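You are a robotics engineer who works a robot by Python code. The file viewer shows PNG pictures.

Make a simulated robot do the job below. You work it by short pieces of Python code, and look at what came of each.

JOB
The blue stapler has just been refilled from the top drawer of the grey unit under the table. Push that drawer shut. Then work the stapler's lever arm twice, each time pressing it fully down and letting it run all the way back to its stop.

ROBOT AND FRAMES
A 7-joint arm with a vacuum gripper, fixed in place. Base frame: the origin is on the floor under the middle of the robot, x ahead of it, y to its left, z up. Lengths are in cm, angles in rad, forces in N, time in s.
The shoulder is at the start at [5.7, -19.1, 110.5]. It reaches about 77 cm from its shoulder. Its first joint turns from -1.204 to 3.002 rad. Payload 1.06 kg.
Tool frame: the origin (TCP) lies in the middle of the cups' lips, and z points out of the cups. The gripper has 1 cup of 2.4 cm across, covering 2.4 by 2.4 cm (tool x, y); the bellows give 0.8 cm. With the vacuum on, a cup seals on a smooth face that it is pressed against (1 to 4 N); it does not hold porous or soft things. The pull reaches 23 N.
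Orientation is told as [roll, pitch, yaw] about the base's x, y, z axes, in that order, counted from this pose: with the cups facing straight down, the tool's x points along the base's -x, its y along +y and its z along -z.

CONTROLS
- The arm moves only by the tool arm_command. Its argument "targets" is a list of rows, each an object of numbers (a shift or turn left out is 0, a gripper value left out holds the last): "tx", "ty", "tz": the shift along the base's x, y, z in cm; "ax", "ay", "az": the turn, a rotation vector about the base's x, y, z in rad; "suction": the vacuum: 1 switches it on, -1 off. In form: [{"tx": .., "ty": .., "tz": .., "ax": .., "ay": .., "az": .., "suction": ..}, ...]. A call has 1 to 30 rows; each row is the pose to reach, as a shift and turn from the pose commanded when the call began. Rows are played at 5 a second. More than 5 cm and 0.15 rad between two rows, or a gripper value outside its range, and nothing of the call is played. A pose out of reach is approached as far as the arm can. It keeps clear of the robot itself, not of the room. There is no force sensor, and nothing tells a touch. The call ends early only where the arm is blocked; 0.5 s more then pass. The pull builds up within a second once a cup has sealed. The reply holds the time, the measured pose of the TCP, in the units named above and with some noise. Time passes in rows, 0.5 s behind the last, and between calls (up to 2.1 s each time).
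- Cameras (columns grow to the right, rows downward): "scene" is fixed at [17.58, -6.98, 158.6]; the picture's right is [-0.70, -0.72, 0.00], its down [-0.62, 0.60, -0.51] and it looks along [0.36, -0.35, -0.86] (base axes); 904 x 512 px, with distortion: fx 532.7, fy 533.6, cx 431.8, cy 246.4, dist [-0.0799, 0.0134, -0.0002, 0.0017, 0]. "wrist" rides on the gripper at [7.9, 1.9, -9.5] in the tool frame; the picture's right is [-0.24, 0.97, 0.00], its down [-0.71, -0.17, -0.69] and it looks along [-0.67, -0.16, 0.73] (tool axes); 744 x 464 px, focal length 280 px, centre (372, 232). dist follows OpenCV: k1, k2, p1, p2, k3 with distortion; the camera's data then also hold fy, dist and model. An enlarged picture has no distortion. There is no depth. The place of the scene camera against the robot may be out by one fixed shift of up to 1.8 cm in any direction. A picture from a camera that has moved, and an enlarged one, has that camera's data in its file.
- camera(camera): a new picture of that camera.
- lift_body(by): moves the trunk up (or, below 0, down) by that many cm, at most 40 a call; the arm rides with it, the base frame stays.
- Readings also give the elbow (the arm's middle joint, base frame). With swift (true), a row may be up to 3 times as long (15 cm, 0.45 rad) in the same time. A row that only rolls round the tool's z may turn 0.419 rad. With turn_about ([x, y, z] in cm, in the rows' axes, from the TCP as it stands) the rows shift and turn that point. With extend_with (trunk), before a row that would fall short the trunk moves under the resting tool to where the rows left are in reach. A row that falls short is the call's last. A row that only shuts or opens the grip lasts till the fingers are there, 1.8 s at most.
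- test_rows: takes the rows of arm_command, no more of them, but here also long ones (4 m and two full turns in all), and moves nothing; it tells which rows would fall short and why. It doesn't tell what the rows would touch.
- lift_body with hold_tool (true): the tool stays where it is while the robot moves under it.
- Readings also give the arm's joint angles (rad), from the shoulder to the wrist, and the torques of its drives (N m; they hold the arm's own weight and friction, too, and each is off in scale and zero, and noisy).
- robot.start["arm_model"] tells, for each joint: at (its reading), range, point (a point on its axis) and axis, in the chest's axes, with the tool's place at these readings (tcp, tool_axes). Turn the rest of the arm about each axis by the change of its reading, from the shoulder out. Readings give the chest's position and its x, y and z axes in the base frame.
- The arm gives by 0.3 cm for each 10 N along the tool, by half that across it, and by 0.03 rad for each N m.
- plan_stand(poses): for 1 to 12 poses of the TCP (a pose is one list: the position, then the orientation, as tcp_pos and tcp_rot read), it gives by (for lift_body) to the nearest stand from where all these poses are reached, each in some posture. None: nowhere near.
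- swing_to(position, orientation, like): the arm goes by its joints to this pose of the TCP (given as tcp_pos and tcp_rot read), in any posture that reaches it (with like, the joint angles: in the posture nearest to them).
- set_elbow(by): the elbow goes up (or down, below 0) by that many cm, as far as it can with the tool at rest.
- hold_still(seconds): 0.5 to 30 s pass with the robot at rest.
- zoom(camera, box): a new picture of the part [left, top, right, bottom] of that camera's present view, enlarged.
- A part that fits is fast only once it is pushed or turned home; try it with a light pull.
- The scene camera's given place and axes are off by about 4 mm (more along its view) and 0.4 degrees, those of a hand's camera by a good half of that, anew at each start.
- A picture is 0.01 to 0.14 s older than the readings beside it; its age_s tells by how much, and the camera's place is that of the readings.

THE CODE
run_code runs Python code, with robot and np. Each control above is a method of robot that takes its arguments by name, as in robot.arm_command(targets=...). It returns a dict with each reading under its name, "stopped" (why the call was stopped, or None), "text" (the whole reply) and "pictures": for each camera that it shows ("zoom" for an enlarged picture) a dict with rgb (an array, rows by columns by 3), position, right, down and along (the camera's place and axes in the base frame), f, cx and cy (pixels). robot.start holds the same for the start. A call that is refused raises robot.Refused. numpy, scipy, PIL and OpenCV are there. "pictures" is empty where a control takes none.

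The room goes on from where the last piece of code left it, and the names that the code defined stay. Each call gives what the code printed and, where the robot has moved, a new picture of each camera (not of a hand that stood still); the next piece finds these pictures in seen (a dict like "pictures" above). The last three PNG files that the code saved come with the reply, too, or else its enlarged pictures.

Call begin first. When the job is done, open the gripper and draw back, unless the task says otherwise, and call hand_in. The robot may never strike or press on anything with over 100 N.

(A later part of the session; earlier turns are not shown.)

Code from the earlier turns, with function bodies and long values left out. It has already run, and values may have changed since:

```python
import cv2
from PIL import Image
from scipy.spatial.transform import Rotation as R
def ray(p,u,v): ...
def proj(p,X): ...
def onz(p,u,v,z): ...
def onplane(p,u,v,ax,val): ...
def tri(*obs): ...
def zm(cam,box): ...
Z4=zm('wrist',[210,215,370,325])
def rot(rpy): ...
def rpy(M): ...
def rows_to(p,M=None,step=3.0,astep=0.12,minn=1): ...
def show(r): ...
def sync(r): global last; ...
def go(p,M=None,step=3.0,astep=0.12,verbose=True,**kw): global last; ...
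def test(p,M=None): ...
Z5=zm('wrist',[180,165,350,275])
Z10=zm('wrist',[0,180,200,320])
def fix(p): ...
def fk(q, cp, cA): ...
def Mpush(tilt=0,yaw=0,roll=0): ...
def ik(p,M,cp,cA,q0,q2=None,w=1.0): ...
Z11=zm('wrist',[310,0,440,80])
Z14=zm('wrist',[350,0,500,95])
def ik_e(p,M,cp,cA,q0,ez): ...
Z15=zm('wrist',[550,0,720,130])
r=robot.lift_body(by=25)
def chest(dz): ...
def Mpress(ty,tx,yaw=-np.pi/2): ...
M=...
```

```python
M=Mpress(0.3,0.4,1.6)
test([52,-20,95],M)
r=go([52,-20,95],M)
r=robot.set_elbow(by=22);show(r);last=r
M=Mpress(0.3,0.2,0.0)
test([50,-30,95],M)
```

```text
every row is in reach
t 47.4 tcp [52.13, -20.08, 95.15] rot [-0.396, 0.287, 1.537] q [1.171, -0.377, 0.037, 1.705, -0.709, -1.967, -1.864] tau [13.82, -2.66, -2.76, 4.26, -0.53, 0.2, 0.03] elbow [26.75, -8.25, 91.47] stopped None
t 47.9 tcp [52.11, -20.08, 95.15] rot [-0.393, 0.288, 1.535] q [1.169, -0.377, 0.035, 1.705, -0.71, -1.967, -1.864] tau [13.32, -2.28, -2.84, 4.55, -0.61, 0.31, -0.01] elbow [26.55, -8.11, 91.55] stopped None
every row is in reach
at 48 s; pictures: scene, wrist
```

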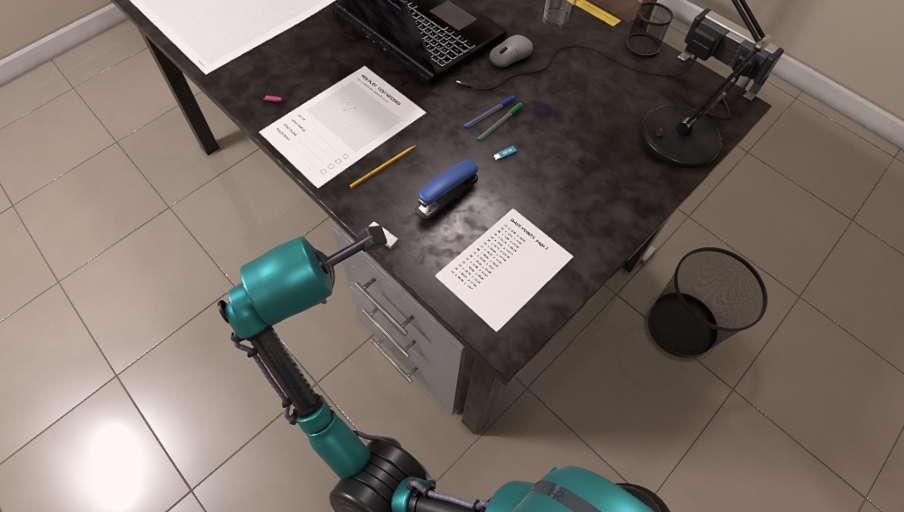

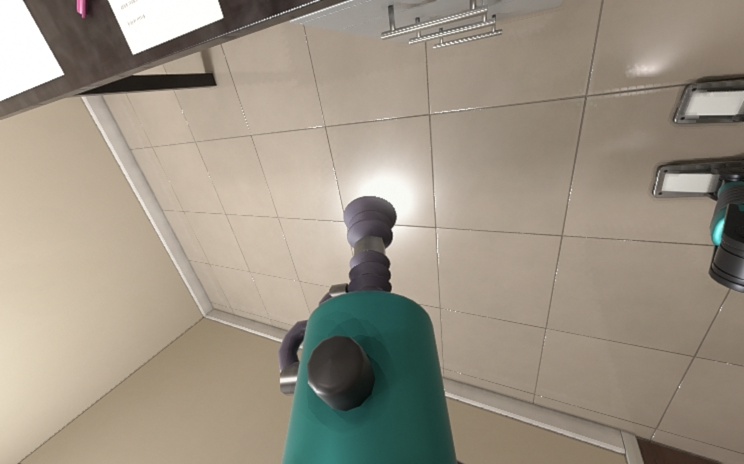

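```python
M=Mpress(0.3,0.45,0.0)
test([57,-38,93],M)
r=go([57,-38,93],M)
r=robot.set_elbow(by=18);show(r);last=r
```

```text
every row is in reach
t 51.1 tcp [57.18, -38.04, 93.23] rot [-0.297, -0.436, 0.06] q [1.421, -0.178, 0.567, 1.407, -0.654, -1.63, -0.614] tau [16.53, 1.6, -4.08, 5.09, -0.5, 0.27, -0.04] elbow [31.85, -15.24, 95.95] stopped None
t 52.6 tcp [56.91, -38.12, 93.25] rot [-0.298, -0.434, 0.064] q [1.857, -0.408, 1.323, 1.33, -1.216, -1.22, -0.906] tau [16.23, -0.13, -7.27, 0.83, -0.6, 0.19, 0.05] elbow [34.2, -9.62, 106.73] stopped None
at 53 s; pictures: scene, wrist
```

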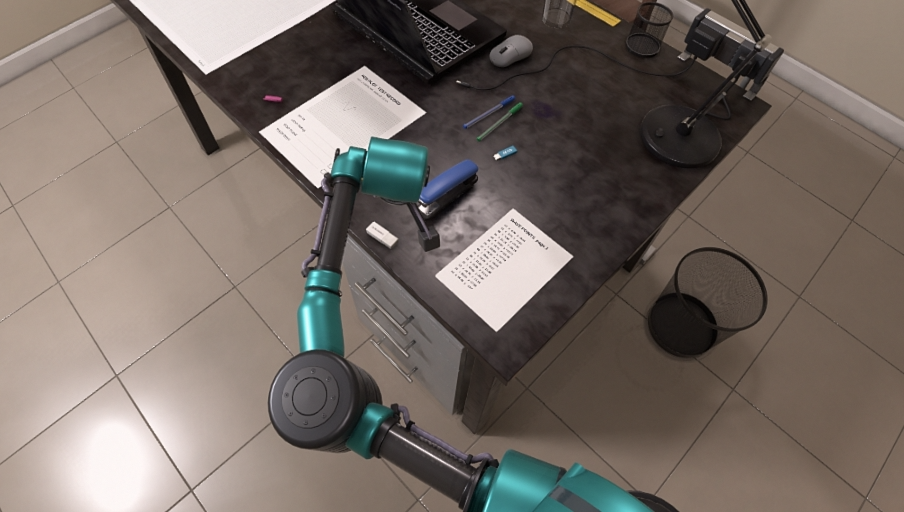

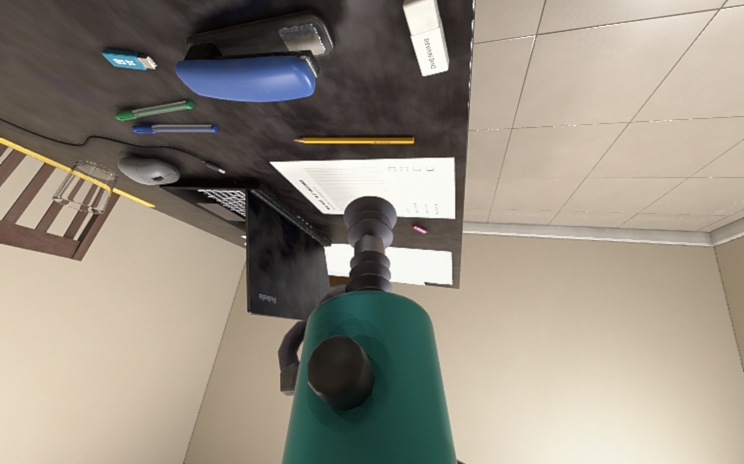

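```python
W11=seen['wrist'];Z21=zm('wrist',[165,0,345,115])
M=Mpress(0.1,0.45,0.0)
test([50,-43,82],M)
r=go([50,-43,88],M)
r=go([50,-43,82],M,step=2)
```

```text
every row is in reach
t 53.8 tcp [50.17, -42.97, 88.02] rot [-0.098, -0.451, 0.015] q [1.854, -0.258, 1.473, 1.497, -1.018, -1.379, -1.248] tau [16.08, 0.72, -6.95, 1.14, -0.45, 0.06, 0.02] elbow [35.27, -14.37, 106.2] stopped None
t 54.8 tcp [50.08, -43.02, 82.25] rot [-0.097, -0.45, 0.014] q [1.745, -0.243, 1.513, 1.445, -0.92, -1.29, -1.257] tau [15.07, 1.39, -6.84, 1.39, -0.41, 0.22, 0.04] elbow [34.7, -14.59, 102.86] stopped None
at 55 s; pictures: scene, wrist, 087_zoom.png
```

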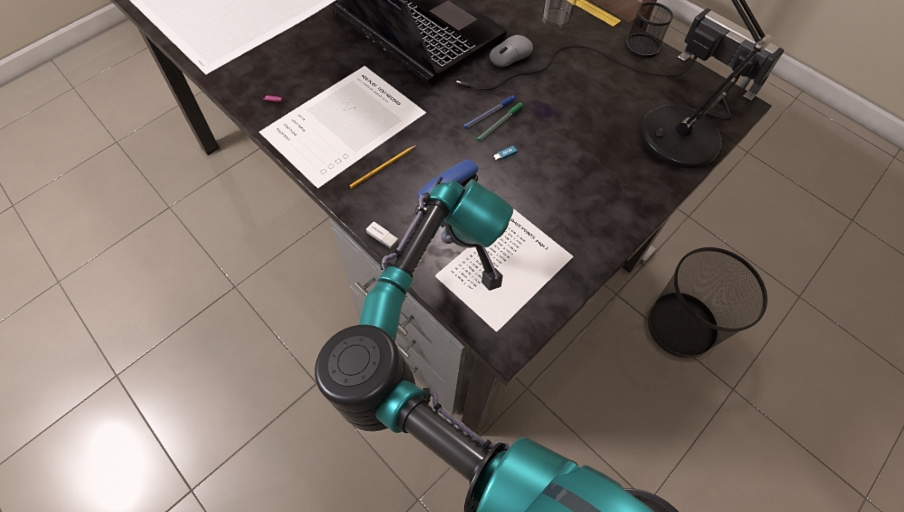

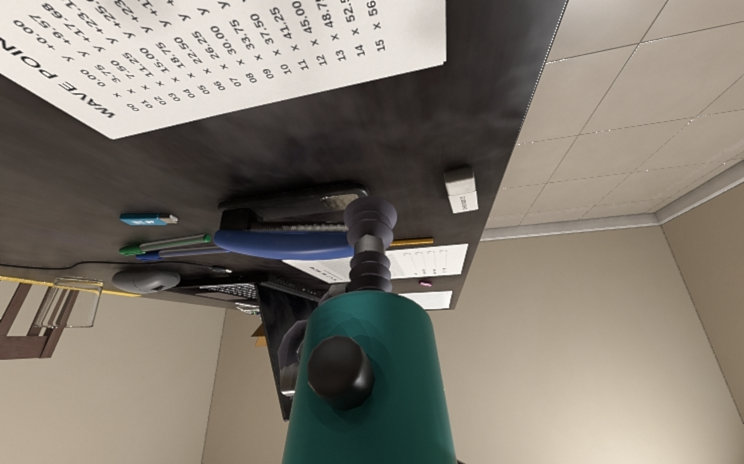

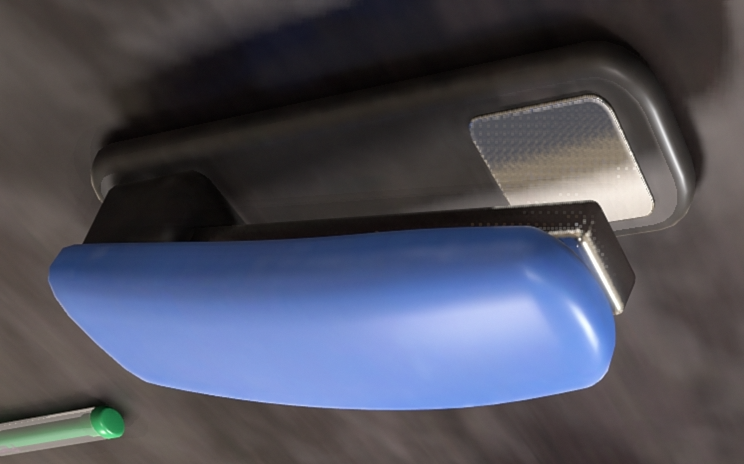

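```python
r=go([50,-38.5,79.5],M,step=1.5)
Z22=zm('wrist',[160,165,345,280])
def rect(p,xplane,y0,y1,z0,z1,sc=50,name='rect.png'):
    ys=np.arange(y1,y0,-1/sc);zs=np.arange(z1,z0,-1/sc)
    Y,Zz=np.meshgrid(ys,zs);X=np.stack([np.full_like(Y,xplane),Y,Zz],-1)-p['position']
    d=X@p['along'];u=p['cx']+p['f']*(X@p['right'])/d;v=p['cy']+p['f']*(X@p['down'])/d
    im=cv2.remap(np.ascontiguousarray(p['rgb']).astype(np.uint8),u.astype(np.float32),v.astype(np.float32),cv2.INTER_CUBIC)
    im=(255*(im/255.)**0.65).astype(np.uint8)
    ov=im.copy()
    for y in range(int(np.ceil(y0)),int(y1)+1):
        c=int((y1-y)*sc);cv2.line(ov,(c,0),(c,im.shape[0]),(255,255,0),1);cv2.putText(im,str(y),(c+2,12),0,0.4,(255,0,0),1)
    for z in range(int(np.ceil(z0)),int(z1)+1):
        c=int((z1-z)*sc);cv2.line(ov,(0,c),(im.shape[1],c),(255,255,0),1);cv2.putText(im,str(z),(2,c-2),0,0.4,(255,0,0),1)
    im=cv2.addWeighted(im,0.75,ov,0.25,0)
    Image.fromarray(im).save(name);return im
rect(Z22,60.5,-65,-44,73,83);print(Z22['position'])
```

```text
t 55.9 tcp [49.85, -38.58, 79.8] rot [-0.098, -0.45, 0.012] q [1.71, -0.377, 1.552, 1.524, -0.901, -1.215, -1.241] tau [14.75, 0.2, -6.71, 2.02, -0.42, 0.15, 0.02] elbow [33.3, -10.71, 102.42] stopped None
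[ 38.79 -35.96  84.57]
at 56 s; pictures: scene, wrist, rect.png
```

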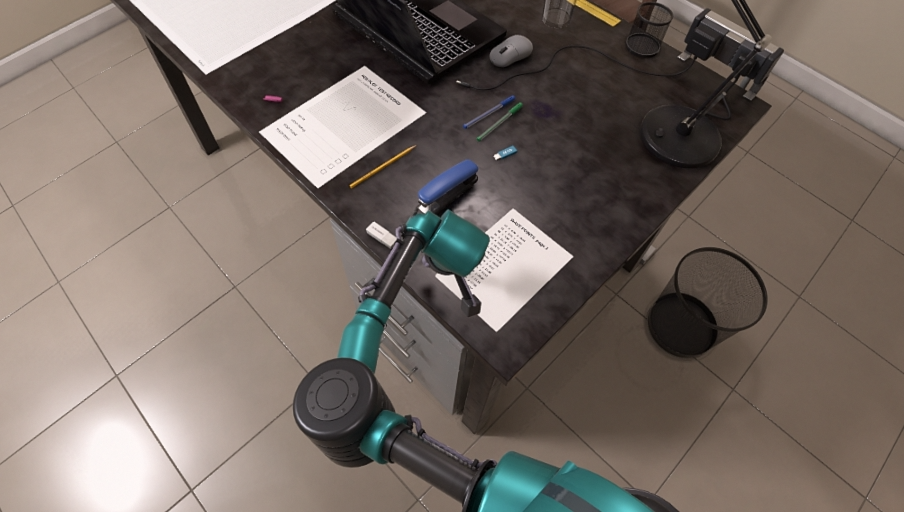

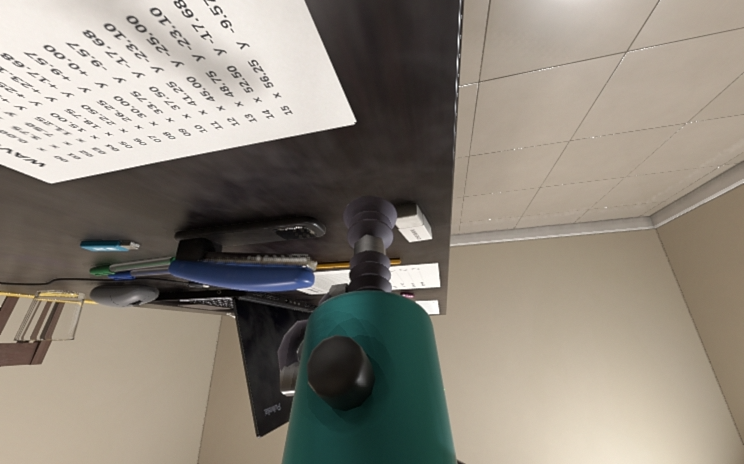

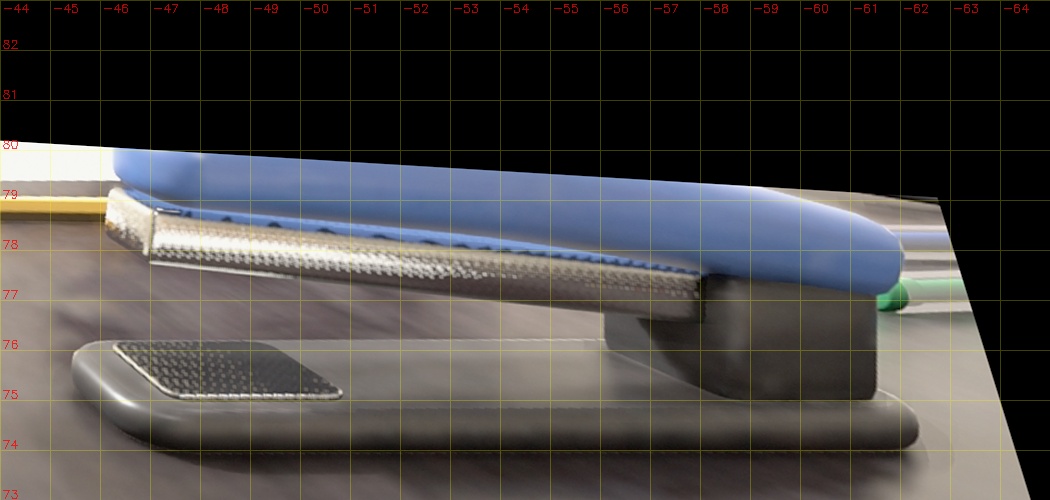

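```python
Z23=zm('wrist',[155,195,345,315])
rect(Z23,60.5,-65,-44,73,83,name='rect2.png');
def rectz(p,zplane,x0,x1,y0,y1,sc=50,name='top.png'):
    ys=np.arange(y1,y0,-1/sc);xs=np.arange(x1,x0,-1/sc)
    Y,Xx=np.meshgrid(ys,xs);X=np.stack([Xx,Y,np.full_like(Y,zplane)],-1)-p['position']
    d=X@p['along'];u=p['cx']+p['f']*(X@p['right'])/d;v=p['cy']+p['f']*(X@p['down'])/d
    im=cv2.remap(np.ascontiguousarray(p['rgb']).astype(np.uint8),u.astype(np.float32),v.astype(np.float32),cv2.INTER_CUBIC)
    im=(255*(im/255.)**0.65).astype(np.uint8)
    ov=im.copy()
    for y in range(int(np.ceil(y0)),int(y1)+1):
        c=int((y1-y)*sc);cv2.line(ov,(c,0),(c,im.shape[0]),(255,255,0),1);cv2.putText(im,str(y),(c+2,12),0,0.4,(255,0,0),1)
    for x in range(int(np.ceil(x0)),int(x1)+1):
        c=int((x1-x)*sc);cv2.line(ov,(0,c),(im.shape[1],c),(255,255,0),1);cv2.putText(im,str(x),(2,c-2),0,0.4,(255,0,0),1)
    im=cv2.addWeighted(im,0.75,ov,0.25,0)
    Image.fromarray(im).save(name);return im
rectz(Z21,80,56,65,-65,-44,name='top1.png');
rectz(Z21,75.5,56,65,-65,-44,name='top2.png');
```

```text
at 56 s; pictures: rect2.png, top1.png, top2.png
```

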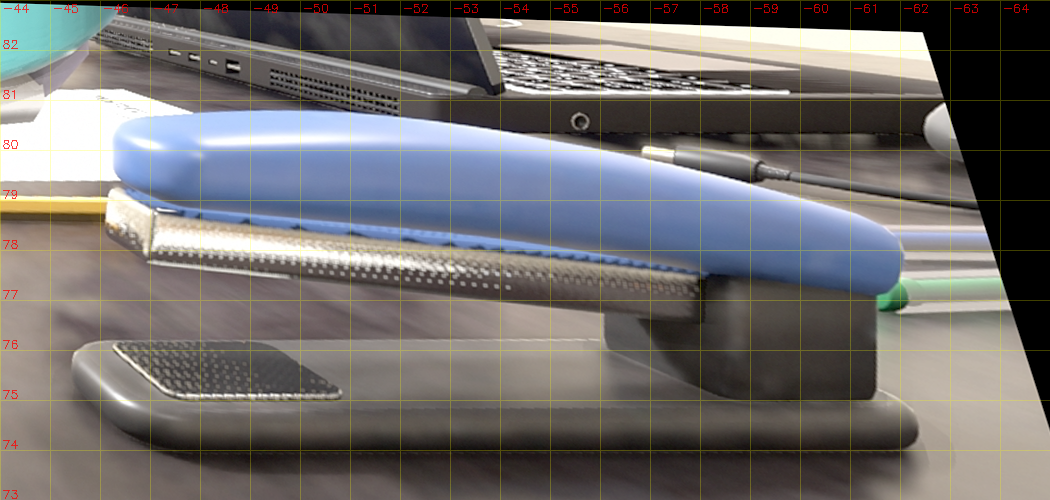

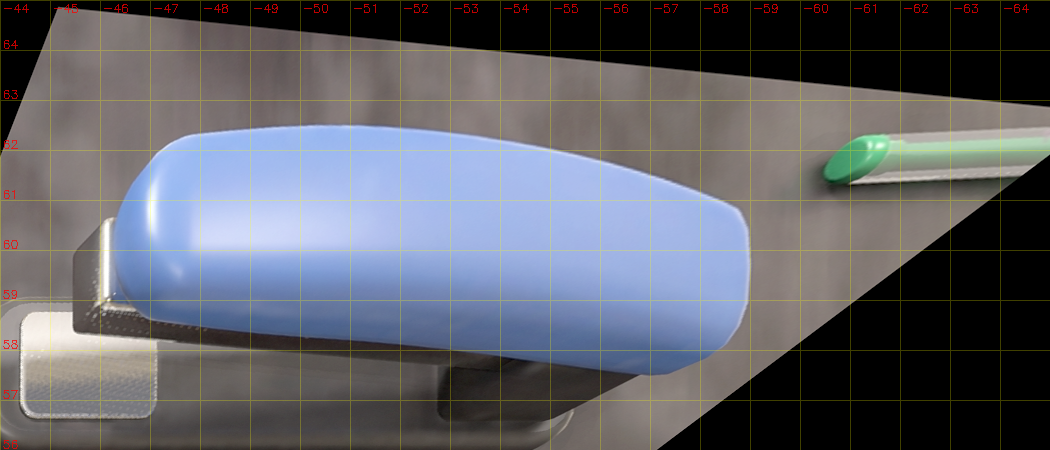

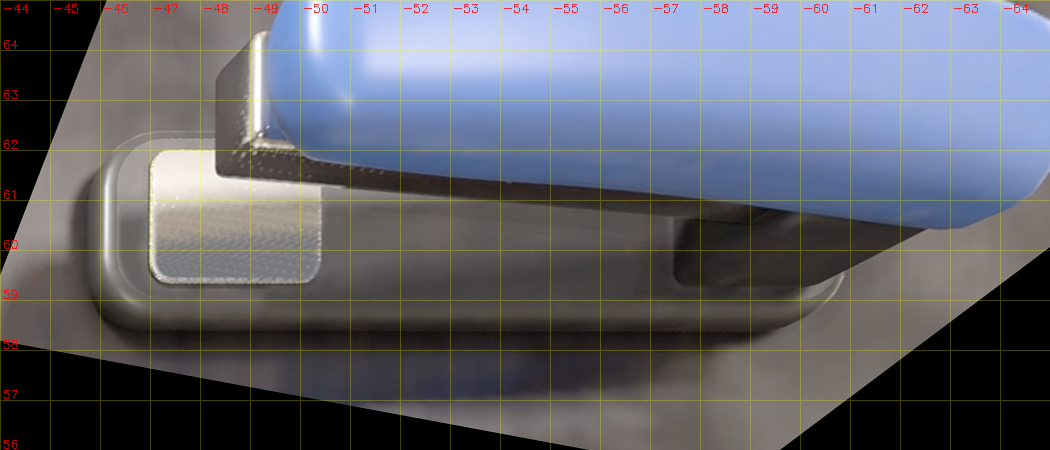

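```python
r=go([50,-38.5,89],M,step=2)
Mp=Mpress(0.2,0.15,-0.9)
test([52,-42,89],Mp)
r=go([52,-42,89],Mp)
r=robot.lift_body(by=-19,hold_tool=True);print(r['text']);sync(r)
rows=[rows_to(p,Mp)[0][-1] for p in ([56,-45,86],[60.3,-48.6,83],[60.6,-49,80],[60.6,-48.5,76])]
print(robot.test_rows(targets=rows)['text'])
```

```text
t 57.3 tcp [50.01, -38.58, 89.17] rot [-0.098, -0.448, 0.014] q [1.864, -0.405, 1.461, 1.613, -1.051, -1.377, -1.213] tau [15.3, 0.28, -7.11, 0.55, -0.42, 0.19, 0.0] elbow [34.24, -9.99, 106.43] stopped None
every row is in reach
t 59.2 tcp [52.07, -42.12, 89.11] rot [-0.004, -0.246, -0.908] q [1.861, -0.257, 1.438, 1.204, -1.401, -1.36, -0.026] tau [17.36, 0.01, -6.6, 1.51, -0.58, 0.22, -0.04] elbow [34.97, -14.14, 106.3] stopped None
clock: 62.4
tcp_pos: [52.06, -41.87, 89.19]
tcp_rot: [-0.003, -0.246, -0.905]
joint angles: [2.363, -0.243, 1.25, 1.257, -1.559, -1.7, -0.124]
joint torques: [15.76, 0.12, -6.68, 0.1, -0.55, 0.25, -0.02]
elbow: [38.6, -14.29, 97.16]
trunk travel left (down, up): [-20.8, 28.5]
chest position: [7.49, -0.01, 93.15]
chest axes: [[0.7895, 0.0, -0.6138], [0.0, 1.0, 0.0], [0.6138, 0.0, 0.7895]]
every row is in reach
at 62 s; pictures: scene, wrist
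```

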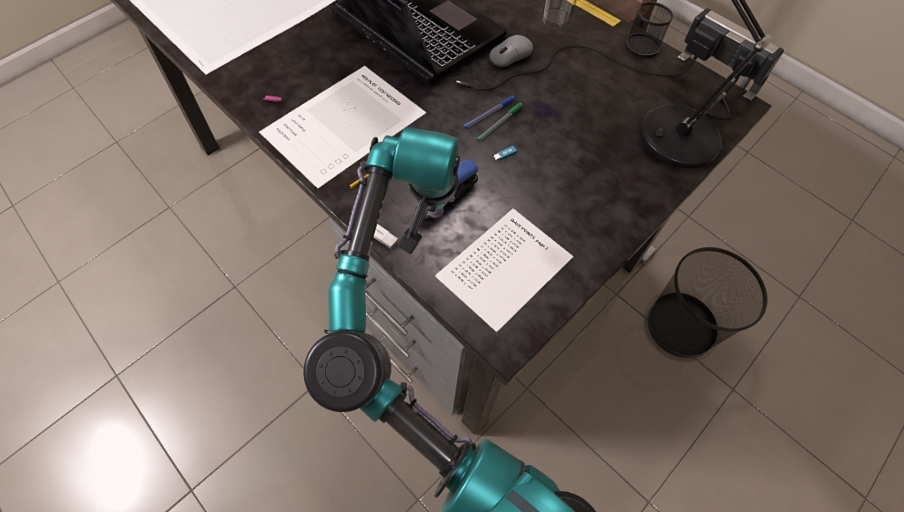

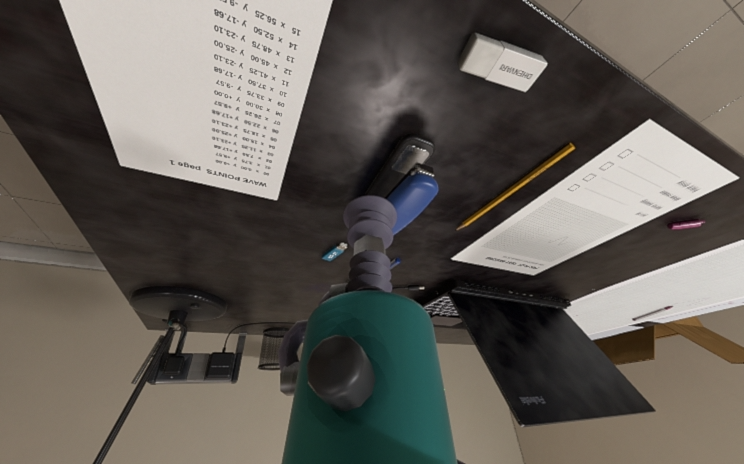

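```python
Z24=zm('wrist',[360,120,480,230])
r=go([57,-46,86],Mp,step=2)
r=go([60.3,-48.6,83.2],Mp,step=1.2)
r=robot.hold_still(seconds=0.5);show(r);last=r
print(r['chest position'])
Z25=zm('wrist',[290,100,460,250])
```

```text
t 63.6 tcp [56.88, -46.26, 85.81] rot [-0.01, -0.242, -0.897] q [2.332, -0.047, 1.283, 0.904, -1.485, -1.62, 0.038] tau [16.96, -0.74, -5.7, 1.12, -0.59, 0.23, -0.04] elbow [39.14, -20.42, 95.97] stopped None
t 64.9 tcp [60.28, -48.78, 83.13] rot [-0.01, -0.242, -0.897] q [2.309, 0.119, 1.292, 0.585, -1.443, -1.546, 0.199] tau [17.51, -0.47, -4.32, 1.5, -0.6, 0.24, -0.05] elbow [38.57, -25.47, 95.1] stopped None
t 65.4 tcp [60.28, -48.75, 83.15] rot [-0.008, -0.244, -0.897] q [2.309, 0.117, 1.292, 0.588, -1.442, -1.546, 0.195] tau [17.81, -0.93, -4.46, 1.44, -0.68, 0.17, -0.01] elbow [38.57, -25.47, 95.1] stopped None
[7.48, -0.01, 93.18]
at 65 s; pictures: scene, wrist, 102_zoom.png, 106_zoom.png
```

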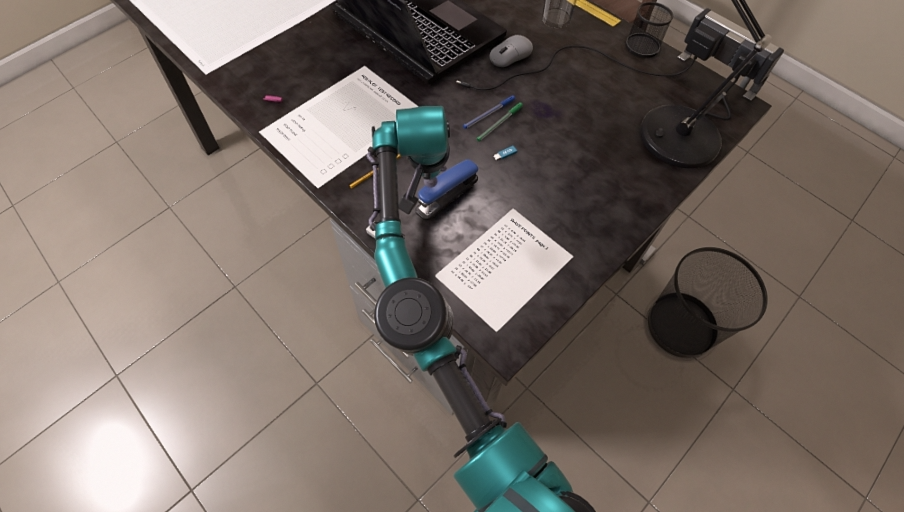

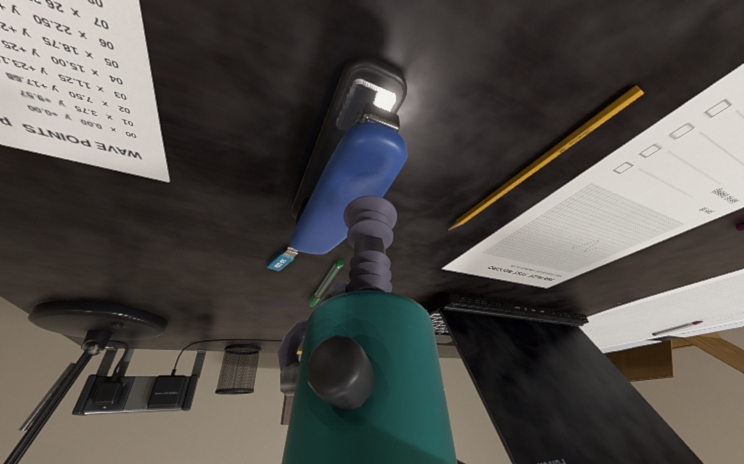

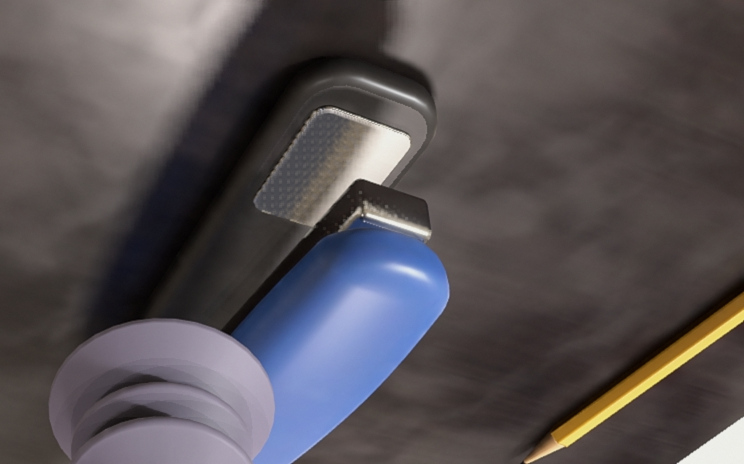

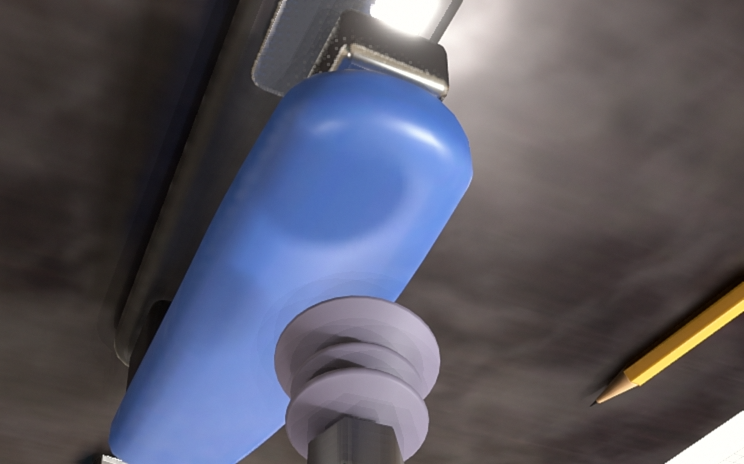

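```python
print('mag bottom -x',tri((Z25,345,11),(Z24,358,179),(Z21,597,201)))
print('mag bottom +x',tri((Z25,447,46),(Z24,427,201),(Z21,635,277)))
print('anvil back -x',tri((Z25,252,86),(Z24,252,207),(Z21,467,119)))
def jac(r):
    q=np.array(r['joint angles']);cp=np.array(r['chest position']);cA=r['chest axes']
    p0=fk(q,cp,cA)[0];J=np.zeros((3,7))
    for i in range(7):
        d=q.copy();d[i]+=1e-4;J[:,i]=(fk(d,cp,cA)[0]-p0)/1e-4/100
    return J
def force(r,tau0):
    J=jac(r);dt=np.array(r['joint torques'])-tau0
    w=np.array([1,1,1,1.3,4,4,0])
    return np.linalg.lstsq(J.T*w[:,None],-dt*w,rcond=None)[0]   # force on the tool
r=go([60.85,-49.2,82],Mp,step=0.5)
r=go([60.85,-49.3,81.5],Mp,step=0.25)
taus=[r['joint torques']]
for k in range(2):
    r=robot.hold_still(seconds=0.5);taus.append(r['joint torques'])
tau0=np.mean(taus,0);print(tau0);print(jac(r))
BOX=[400,160,490,225]
Zrest=zm('scene',BOX)
Wrest=zm('wrist',[300,90,460,250])
```

```text
mag bottom -x (array([ 59.01, -46.22,  78.81]), array([0.06, 0.19, 0.17]))
mag bottom +x (array([ 60.63, -46.15,  78.85]), array([0.03, 0.18, 0.15]))
anvil back -x (array([ 58.76, -49.77,  76.24]), array([0.05, 0.18, 0.15]))
t 66.4 tcp [60.76, -49.39, 81.98] rot [-0.008, -0.244, -0.897] q [2.295, 0.152, 1.293, 0.525, -1.431, -1.524, 0.227] tau [17.83, -0.12, -4.23, 0.97, -0.67, 0.22, 0.03] elbow [38.35, -26.16, 94.42] stopped None
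t 67.4 tcp [60.72, -49.45, 81.38] rot [-0.008, -0.244, -0.897] q [2.285, 0.155, 1.293, 0.524, -1.426, -1.515, 0.227] tau [17.77, -0.73, -4.16, 1.7, -0.69, 0.17, -0.01] elbow [38.36, -26.54, 94.26] stopped None
[17.82 -0.49 -4.15  1.42 -0.68  0.14  0.  ]
[[ 0.11 -0.3   0.03 -0.19  0.12  0.14 -0.  ]
 [ 0.   -0.51  0.13 -0.21  0.13 -0.11 -0.  ]
 [ 0.52 -0.02 -0.22  0.06 -0.07  0.04 -0.  ]]
at 68 s; pictures: scene, wrist, 112_zoom.png, 113_zoom.png
```

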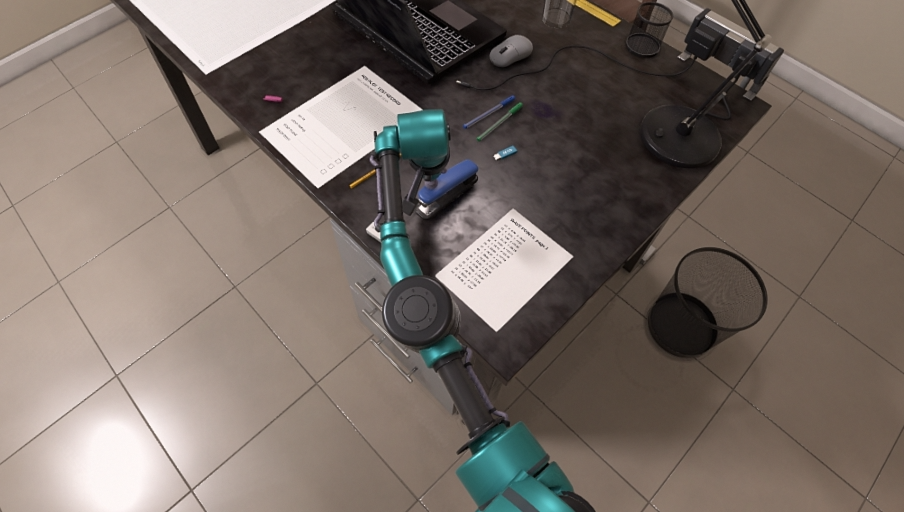

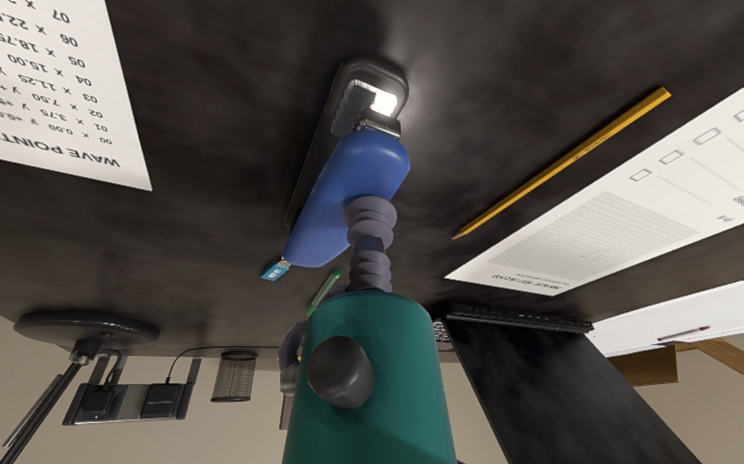

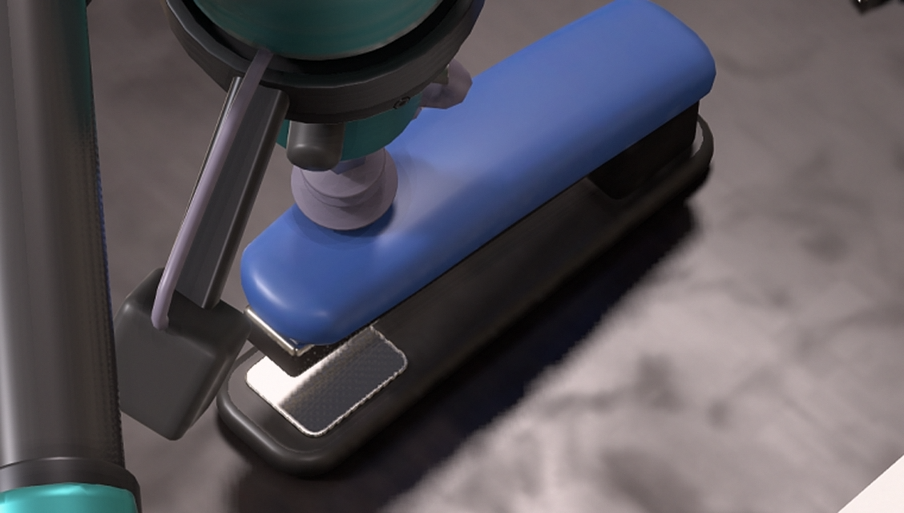

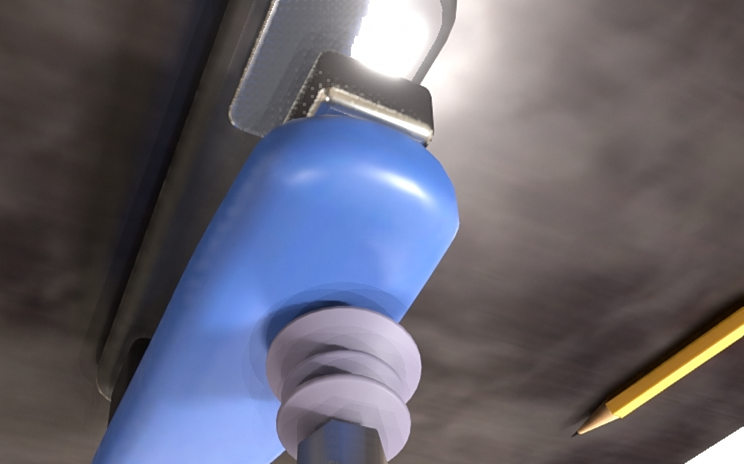

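```python
Zf=fix(Zrest)
print('tcp',r['tcp_pos'],'proj in scene',proj(Zf,r['tcp_pos']),'proj in wrist',proj(Wrest,r['tcp_pos']))
print('mag bottom -x',tri((Zf,293,377),(Wrest,323,52),(Z22,*proj(Z22,[60.5,-47.0,77.78]))))
print('anvil back -x',tri((Zf,409,362),(Wrest,229,119),(Z22,*proj(Z22,[60.5,-50.85,75.06]))))
print('anvil front -x',tri((Zf,312,438),(Z22,*proj(Z22,[60.5,-47.35,75.06]))))
print('anvil front +x',tri((Zf,245,377),(Z22,*proj(Z22,[60.5,-46.25,76.1]))))
for name,p in (('a',Zf),('b',Wrest)):
    im=np.ascontiguousarray(p['rgb']).astype(np.uint8).copy()
    T=rot(r['tcp_rot']);c=np.array(r['tcp_pos'])
    for a in np.linspace(0,2*np.pi,40):
        u=proj(p,c+1.2*(np.cos(a)*T[:,0]+np.sin(a)*T[:,1]));cv2.circle(im,tuple(int(x) for x in u),1,(255,0,0),-1)
    for y,z in [(-47,80.4),(-48,80.55),(-49,80.6),(-50,80.6),(-52,80.45),(-54,80.2),(-56,79.8),(-58,79.3),(-60,78.7)]:
        u=proj(p,[60.5,y,z]);cv2.circle(im,tuple(int(x) for x in u),3,(255,255,0),-1)
    Image.fromarray(im).save(name+'.png')
```

```text
tcp [60.73, -49.43, 81.41] proj in scene [343.58 198.77] proj in wrist [345.68 367.28]
mag bottom -x (array([ 59.4 , -46.57,  78.19]), array([0.16, 0.18, 0.14]))
anvil back -x (array([ 59.02, -49.97,  75.76]), array([0.15, 0.13, 0.14]))
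anvil front -x (array([ 59.31, -46.84,  75.59]), array([0.11, 0.11]))
anvil front +x (array([ 61.68, -46.9 ,  75.65]), array([0.09, 0.09]))
at 68 s; pictures: a.png, b.png
```

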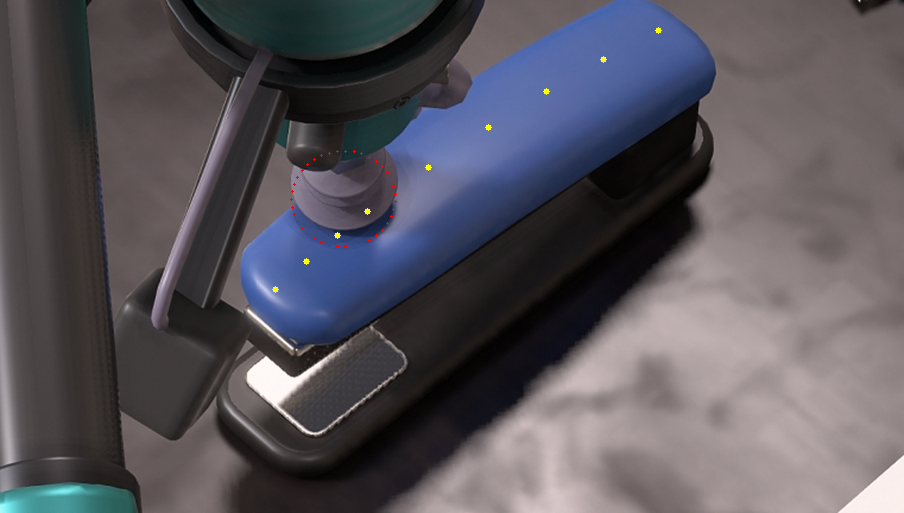

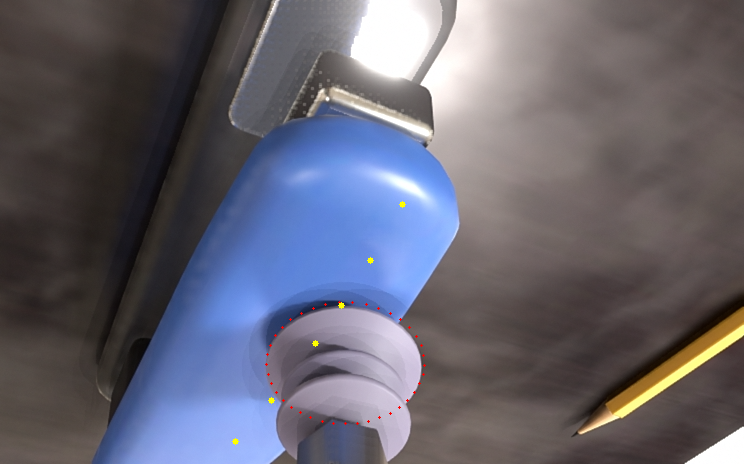

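```python
r=go([60.6,-48.9,81.5],Mp,step=0.25)
log=[]
def step(p,**kw):
    r=go(p,Mp,step=0.25,verbose=False)
    F=force(r,tau0)
    print('cmd',np.array(p),'tcp',r['tcp_pos'],'rot',r['tcp_rot'],'F',F,'tau1',r['joint torques'][0],r['stopped'])
    log.append((p,r['tcp_pos'],F))
    return r,F
for p in [[60.6,-48.9,81.0],[60.65,-48.97,80.5],[60.7,-49.03,80.0],[60.7,-48.95,79.5]]:
    r,F=step(p)
    if F[2]>35: break
Za=zm('scene',BOX);Wa=zm('wrist',[300,90,460,250])
```

```text
t 69.2 tcp [60.56, -49.04, 81.3] rot [-0.008, -0.244, -0.895] q [2.279, 0.127, 1.293, 0.571, -1.424, -1.518, 0.208] tau [17.66, -0.3, -4.36, 1.18, -0.69, 0.15, 0.04] elbow [38.77, -25.82, 94.49] stopped None
cmd [ 60.6 -48.9  81. ] tcp [60.51, -48.92, 81.06] rot [-0.008, -0.245, -0.897] F [ 0.13 -0.05  1.37] tau1 17.04 None
cmd [ 60.65 -48.97  80.5 ] tcp [60.61, -49.13, 80.66] rot [-0.006, -0.245, -0.897] F [0.56 0.49 1.92] tau1 16.75 None
cmd [ 60.7  -49.03  80.  ] tcp [60.63, -49.12, 79.94] rot [-0.006, -0.245, -0.897] F [0.62 1.31 2.92] tau1 16.43 None
cmd [ 60.7  -48.95  79.5 ] tcp [60.6, -48.98, 79.72] rot [-0.007, -0.244, -0.898] F [1.   1.53 3.77] tau1 15.7 None
at 73 s; pictures: scene, wrist, 120_zoom.png, 121_zoom.png
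```

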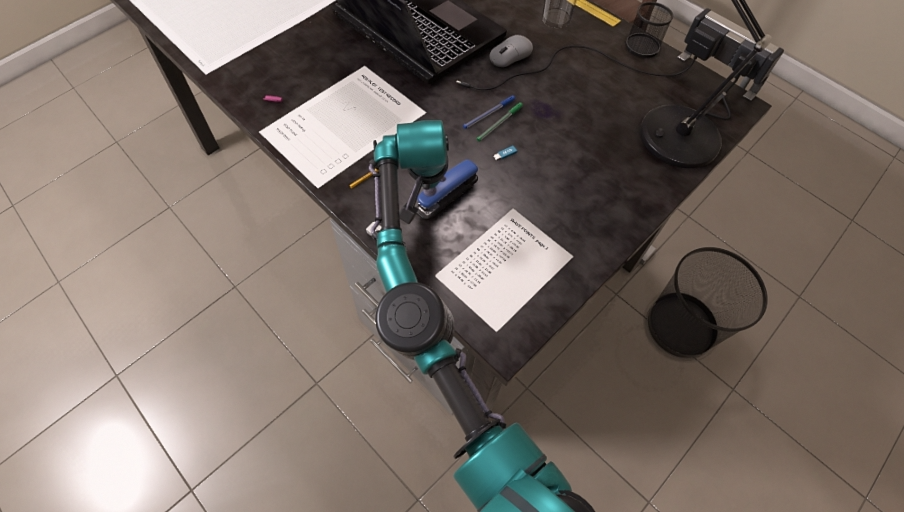

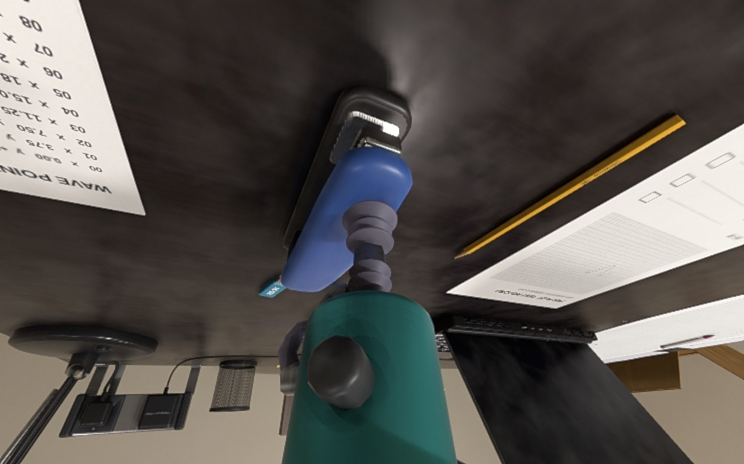

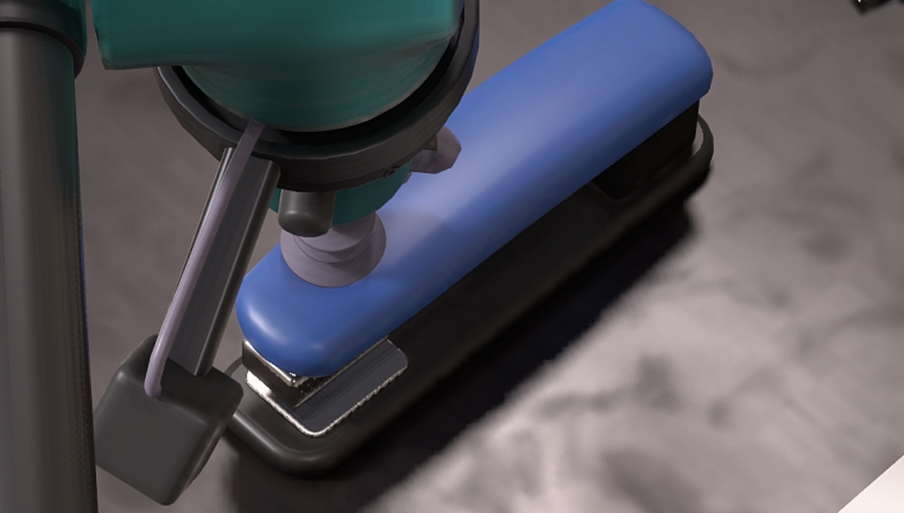

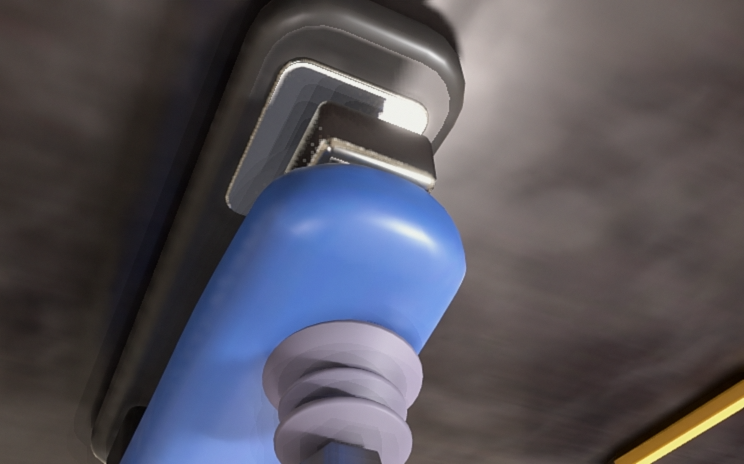

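```python
for p in [[60.72,-48.87,79.0],[60.75,-48.8,78.6],[60.75,-48.75,78.3],[60.75,-48.7,78.0]]:
    r,F=step(p)
    if F[2]>18: break
Zb=zm('scene',BOX);Wb=zm('wrist',[300,90,460,250])
```

```text
cmd [ 60.72 -48.87  79.  ] tcp [60.82, -48.94, 79.12] rot [-0.007, -0.244, -0.898] F [0.87 2.32 4.76] tau1 15.25 None
cmd [ 60.75 -48.8   78.6 ] tcp [60.76, -48.85, 78.73] rot [-0.006, -0.243, -0.895] F [0.76 3.01 5.89] tau1 14.72 None
cmd [ 60.75 -48.75  78.3 ] tcp [60.69, -48.87, 78.48] rot [-0.009, -0.243, -0.897] F [ 1.99 -0.64  7.48] tau1 13.8 None
cmd [ 60.75 -48.7   78.  ] tcp [60.73, -48.85, 78.43] rot [-0.009, -0.243, -0.897] F [ 3.22 -0.79 11.44] tau1 11.39 None
at 75 s; pictures: scene, wrist, 127_zoom.png, 128_zoom.png
```

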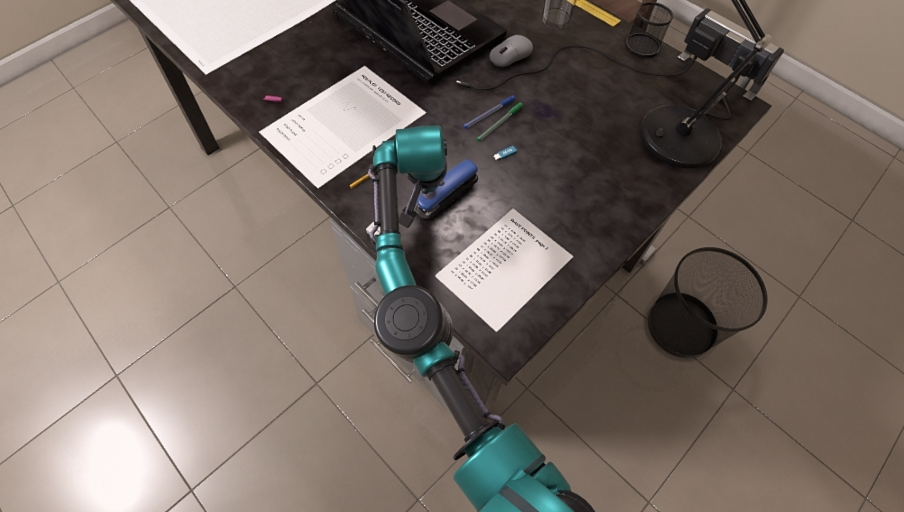

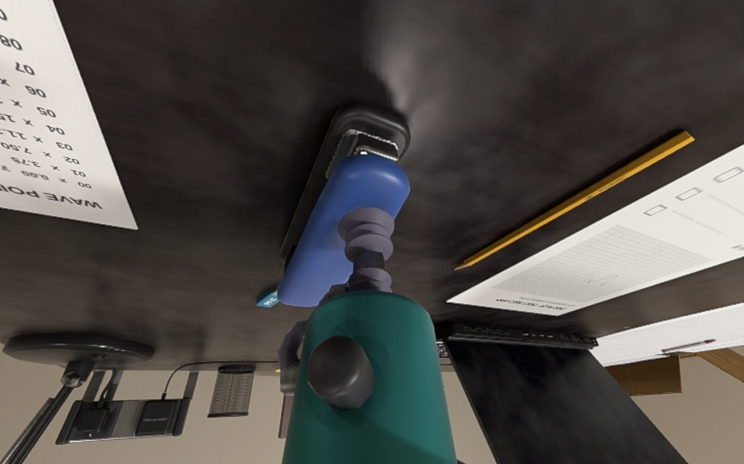

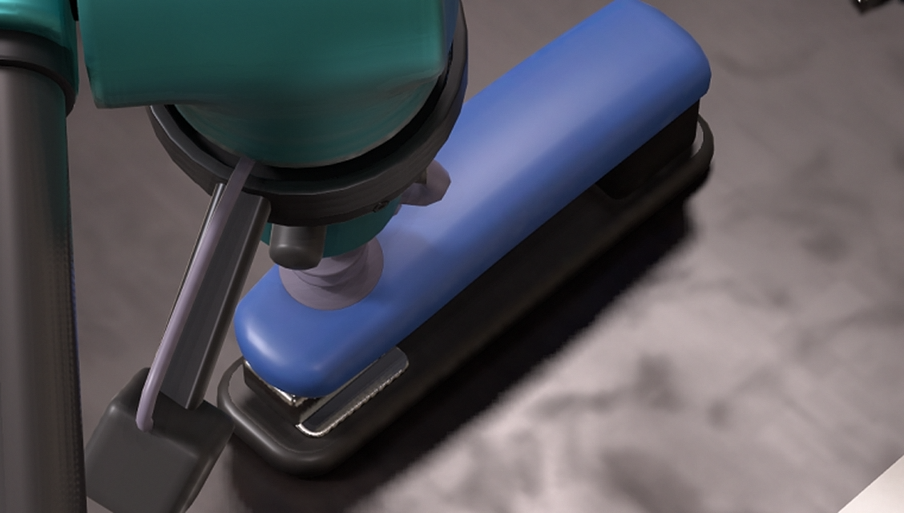

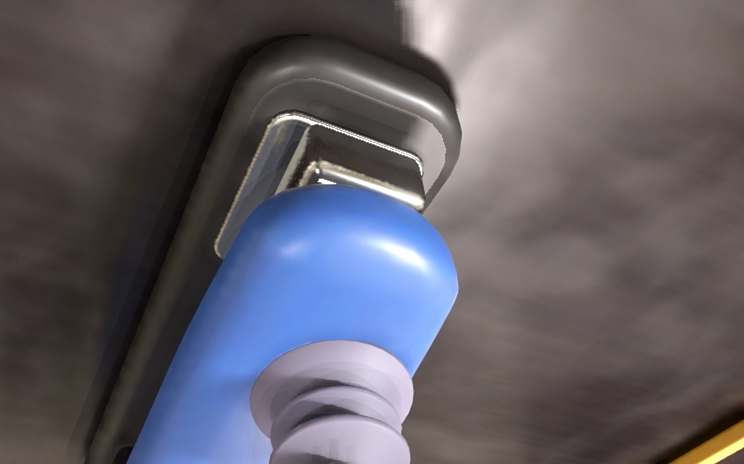

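```python
def blue_stats(Z):
    im=Z['rgb'].astype(float)
    m=(im[...,2]-im[...,0]>35)&(im[...,2]-im[...,1]>22)
    sub=m[:,270:330]
    return np.mean([np.nonzero(sub[:,i])[0].max() for i in range(sub.shape[1])])
print('nose edge row: rest',blue_stats(Zrest),'half',blue_stats(Za),'now',blue_stats(Zb))
for p in [[60.75,-48.7,77.6],[60.75,-48.7,77.2],[60.75,-48.7,76.8]]:
    r,F=step(p)
    Zc=zm('scene',BOX);print('  nose edge row',blue_stats(Zc))
    if F[2]>32: break
Wc=zm('wrist',[300,90,460,250])
```

```text
nose edge row: rest 337.7 half 370.65 now 391.1333333333333
cmd [ 60.75 -48.7   77.6 ] tcp [60.74, -48.75, 78.37] rot [-0.008, -0.249, -0.897] F [ 5.13 -1.54 22.35] tau1 5.28 None
  nose edge row 391.8333333333333
cmd [ 60.75 -48.7   77.2 ] tcp [60.72, -48.75, 78.35] rot [-0.011, -0.25, -0.898] F [ 6.69 -2.2  28.7 ] tau1 2.09 None
  nose edge row 392.55
!! clock: 77.3
tcp_pos: [60.76, -48.76, 78.32]
tcp_rot: [-0.011, -0.252, -0.898]
joint angles: [2.215, 0.115, 1.295, 0.592, -1.391, -1.47, 0.209]
joint torques: [-1.99, 1.56, 4.36, -0.74, 1.06, -2.35, 0.1]
elbow: [38.63, -25.65, 92.69]
joints allow a turn about the tool's z of: [2.793, -3.142]
trunk travel left (down, up): [-20.8, 28.5]
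chest position: [7.44, 0.15, 93.24]
chest axes: [[0.7908, -0.001, -0.6121], [0.0, 1.0, -0.0016], [0.6121, 0.0013, 0.7908]]
cmd [ 60.75 -48.7   76.8 ] tcp [60.76, -48.76, 78.32] rot [-0.011, -0.252, -0.898] F [ 6.27  0.06 36.7 ] tau1 -1.99 None
  nose edge row 392.9
at 77 s; pictures: scene, wrist, 133_zoom.png, 135_zoom.png, 136_zoom.png
```

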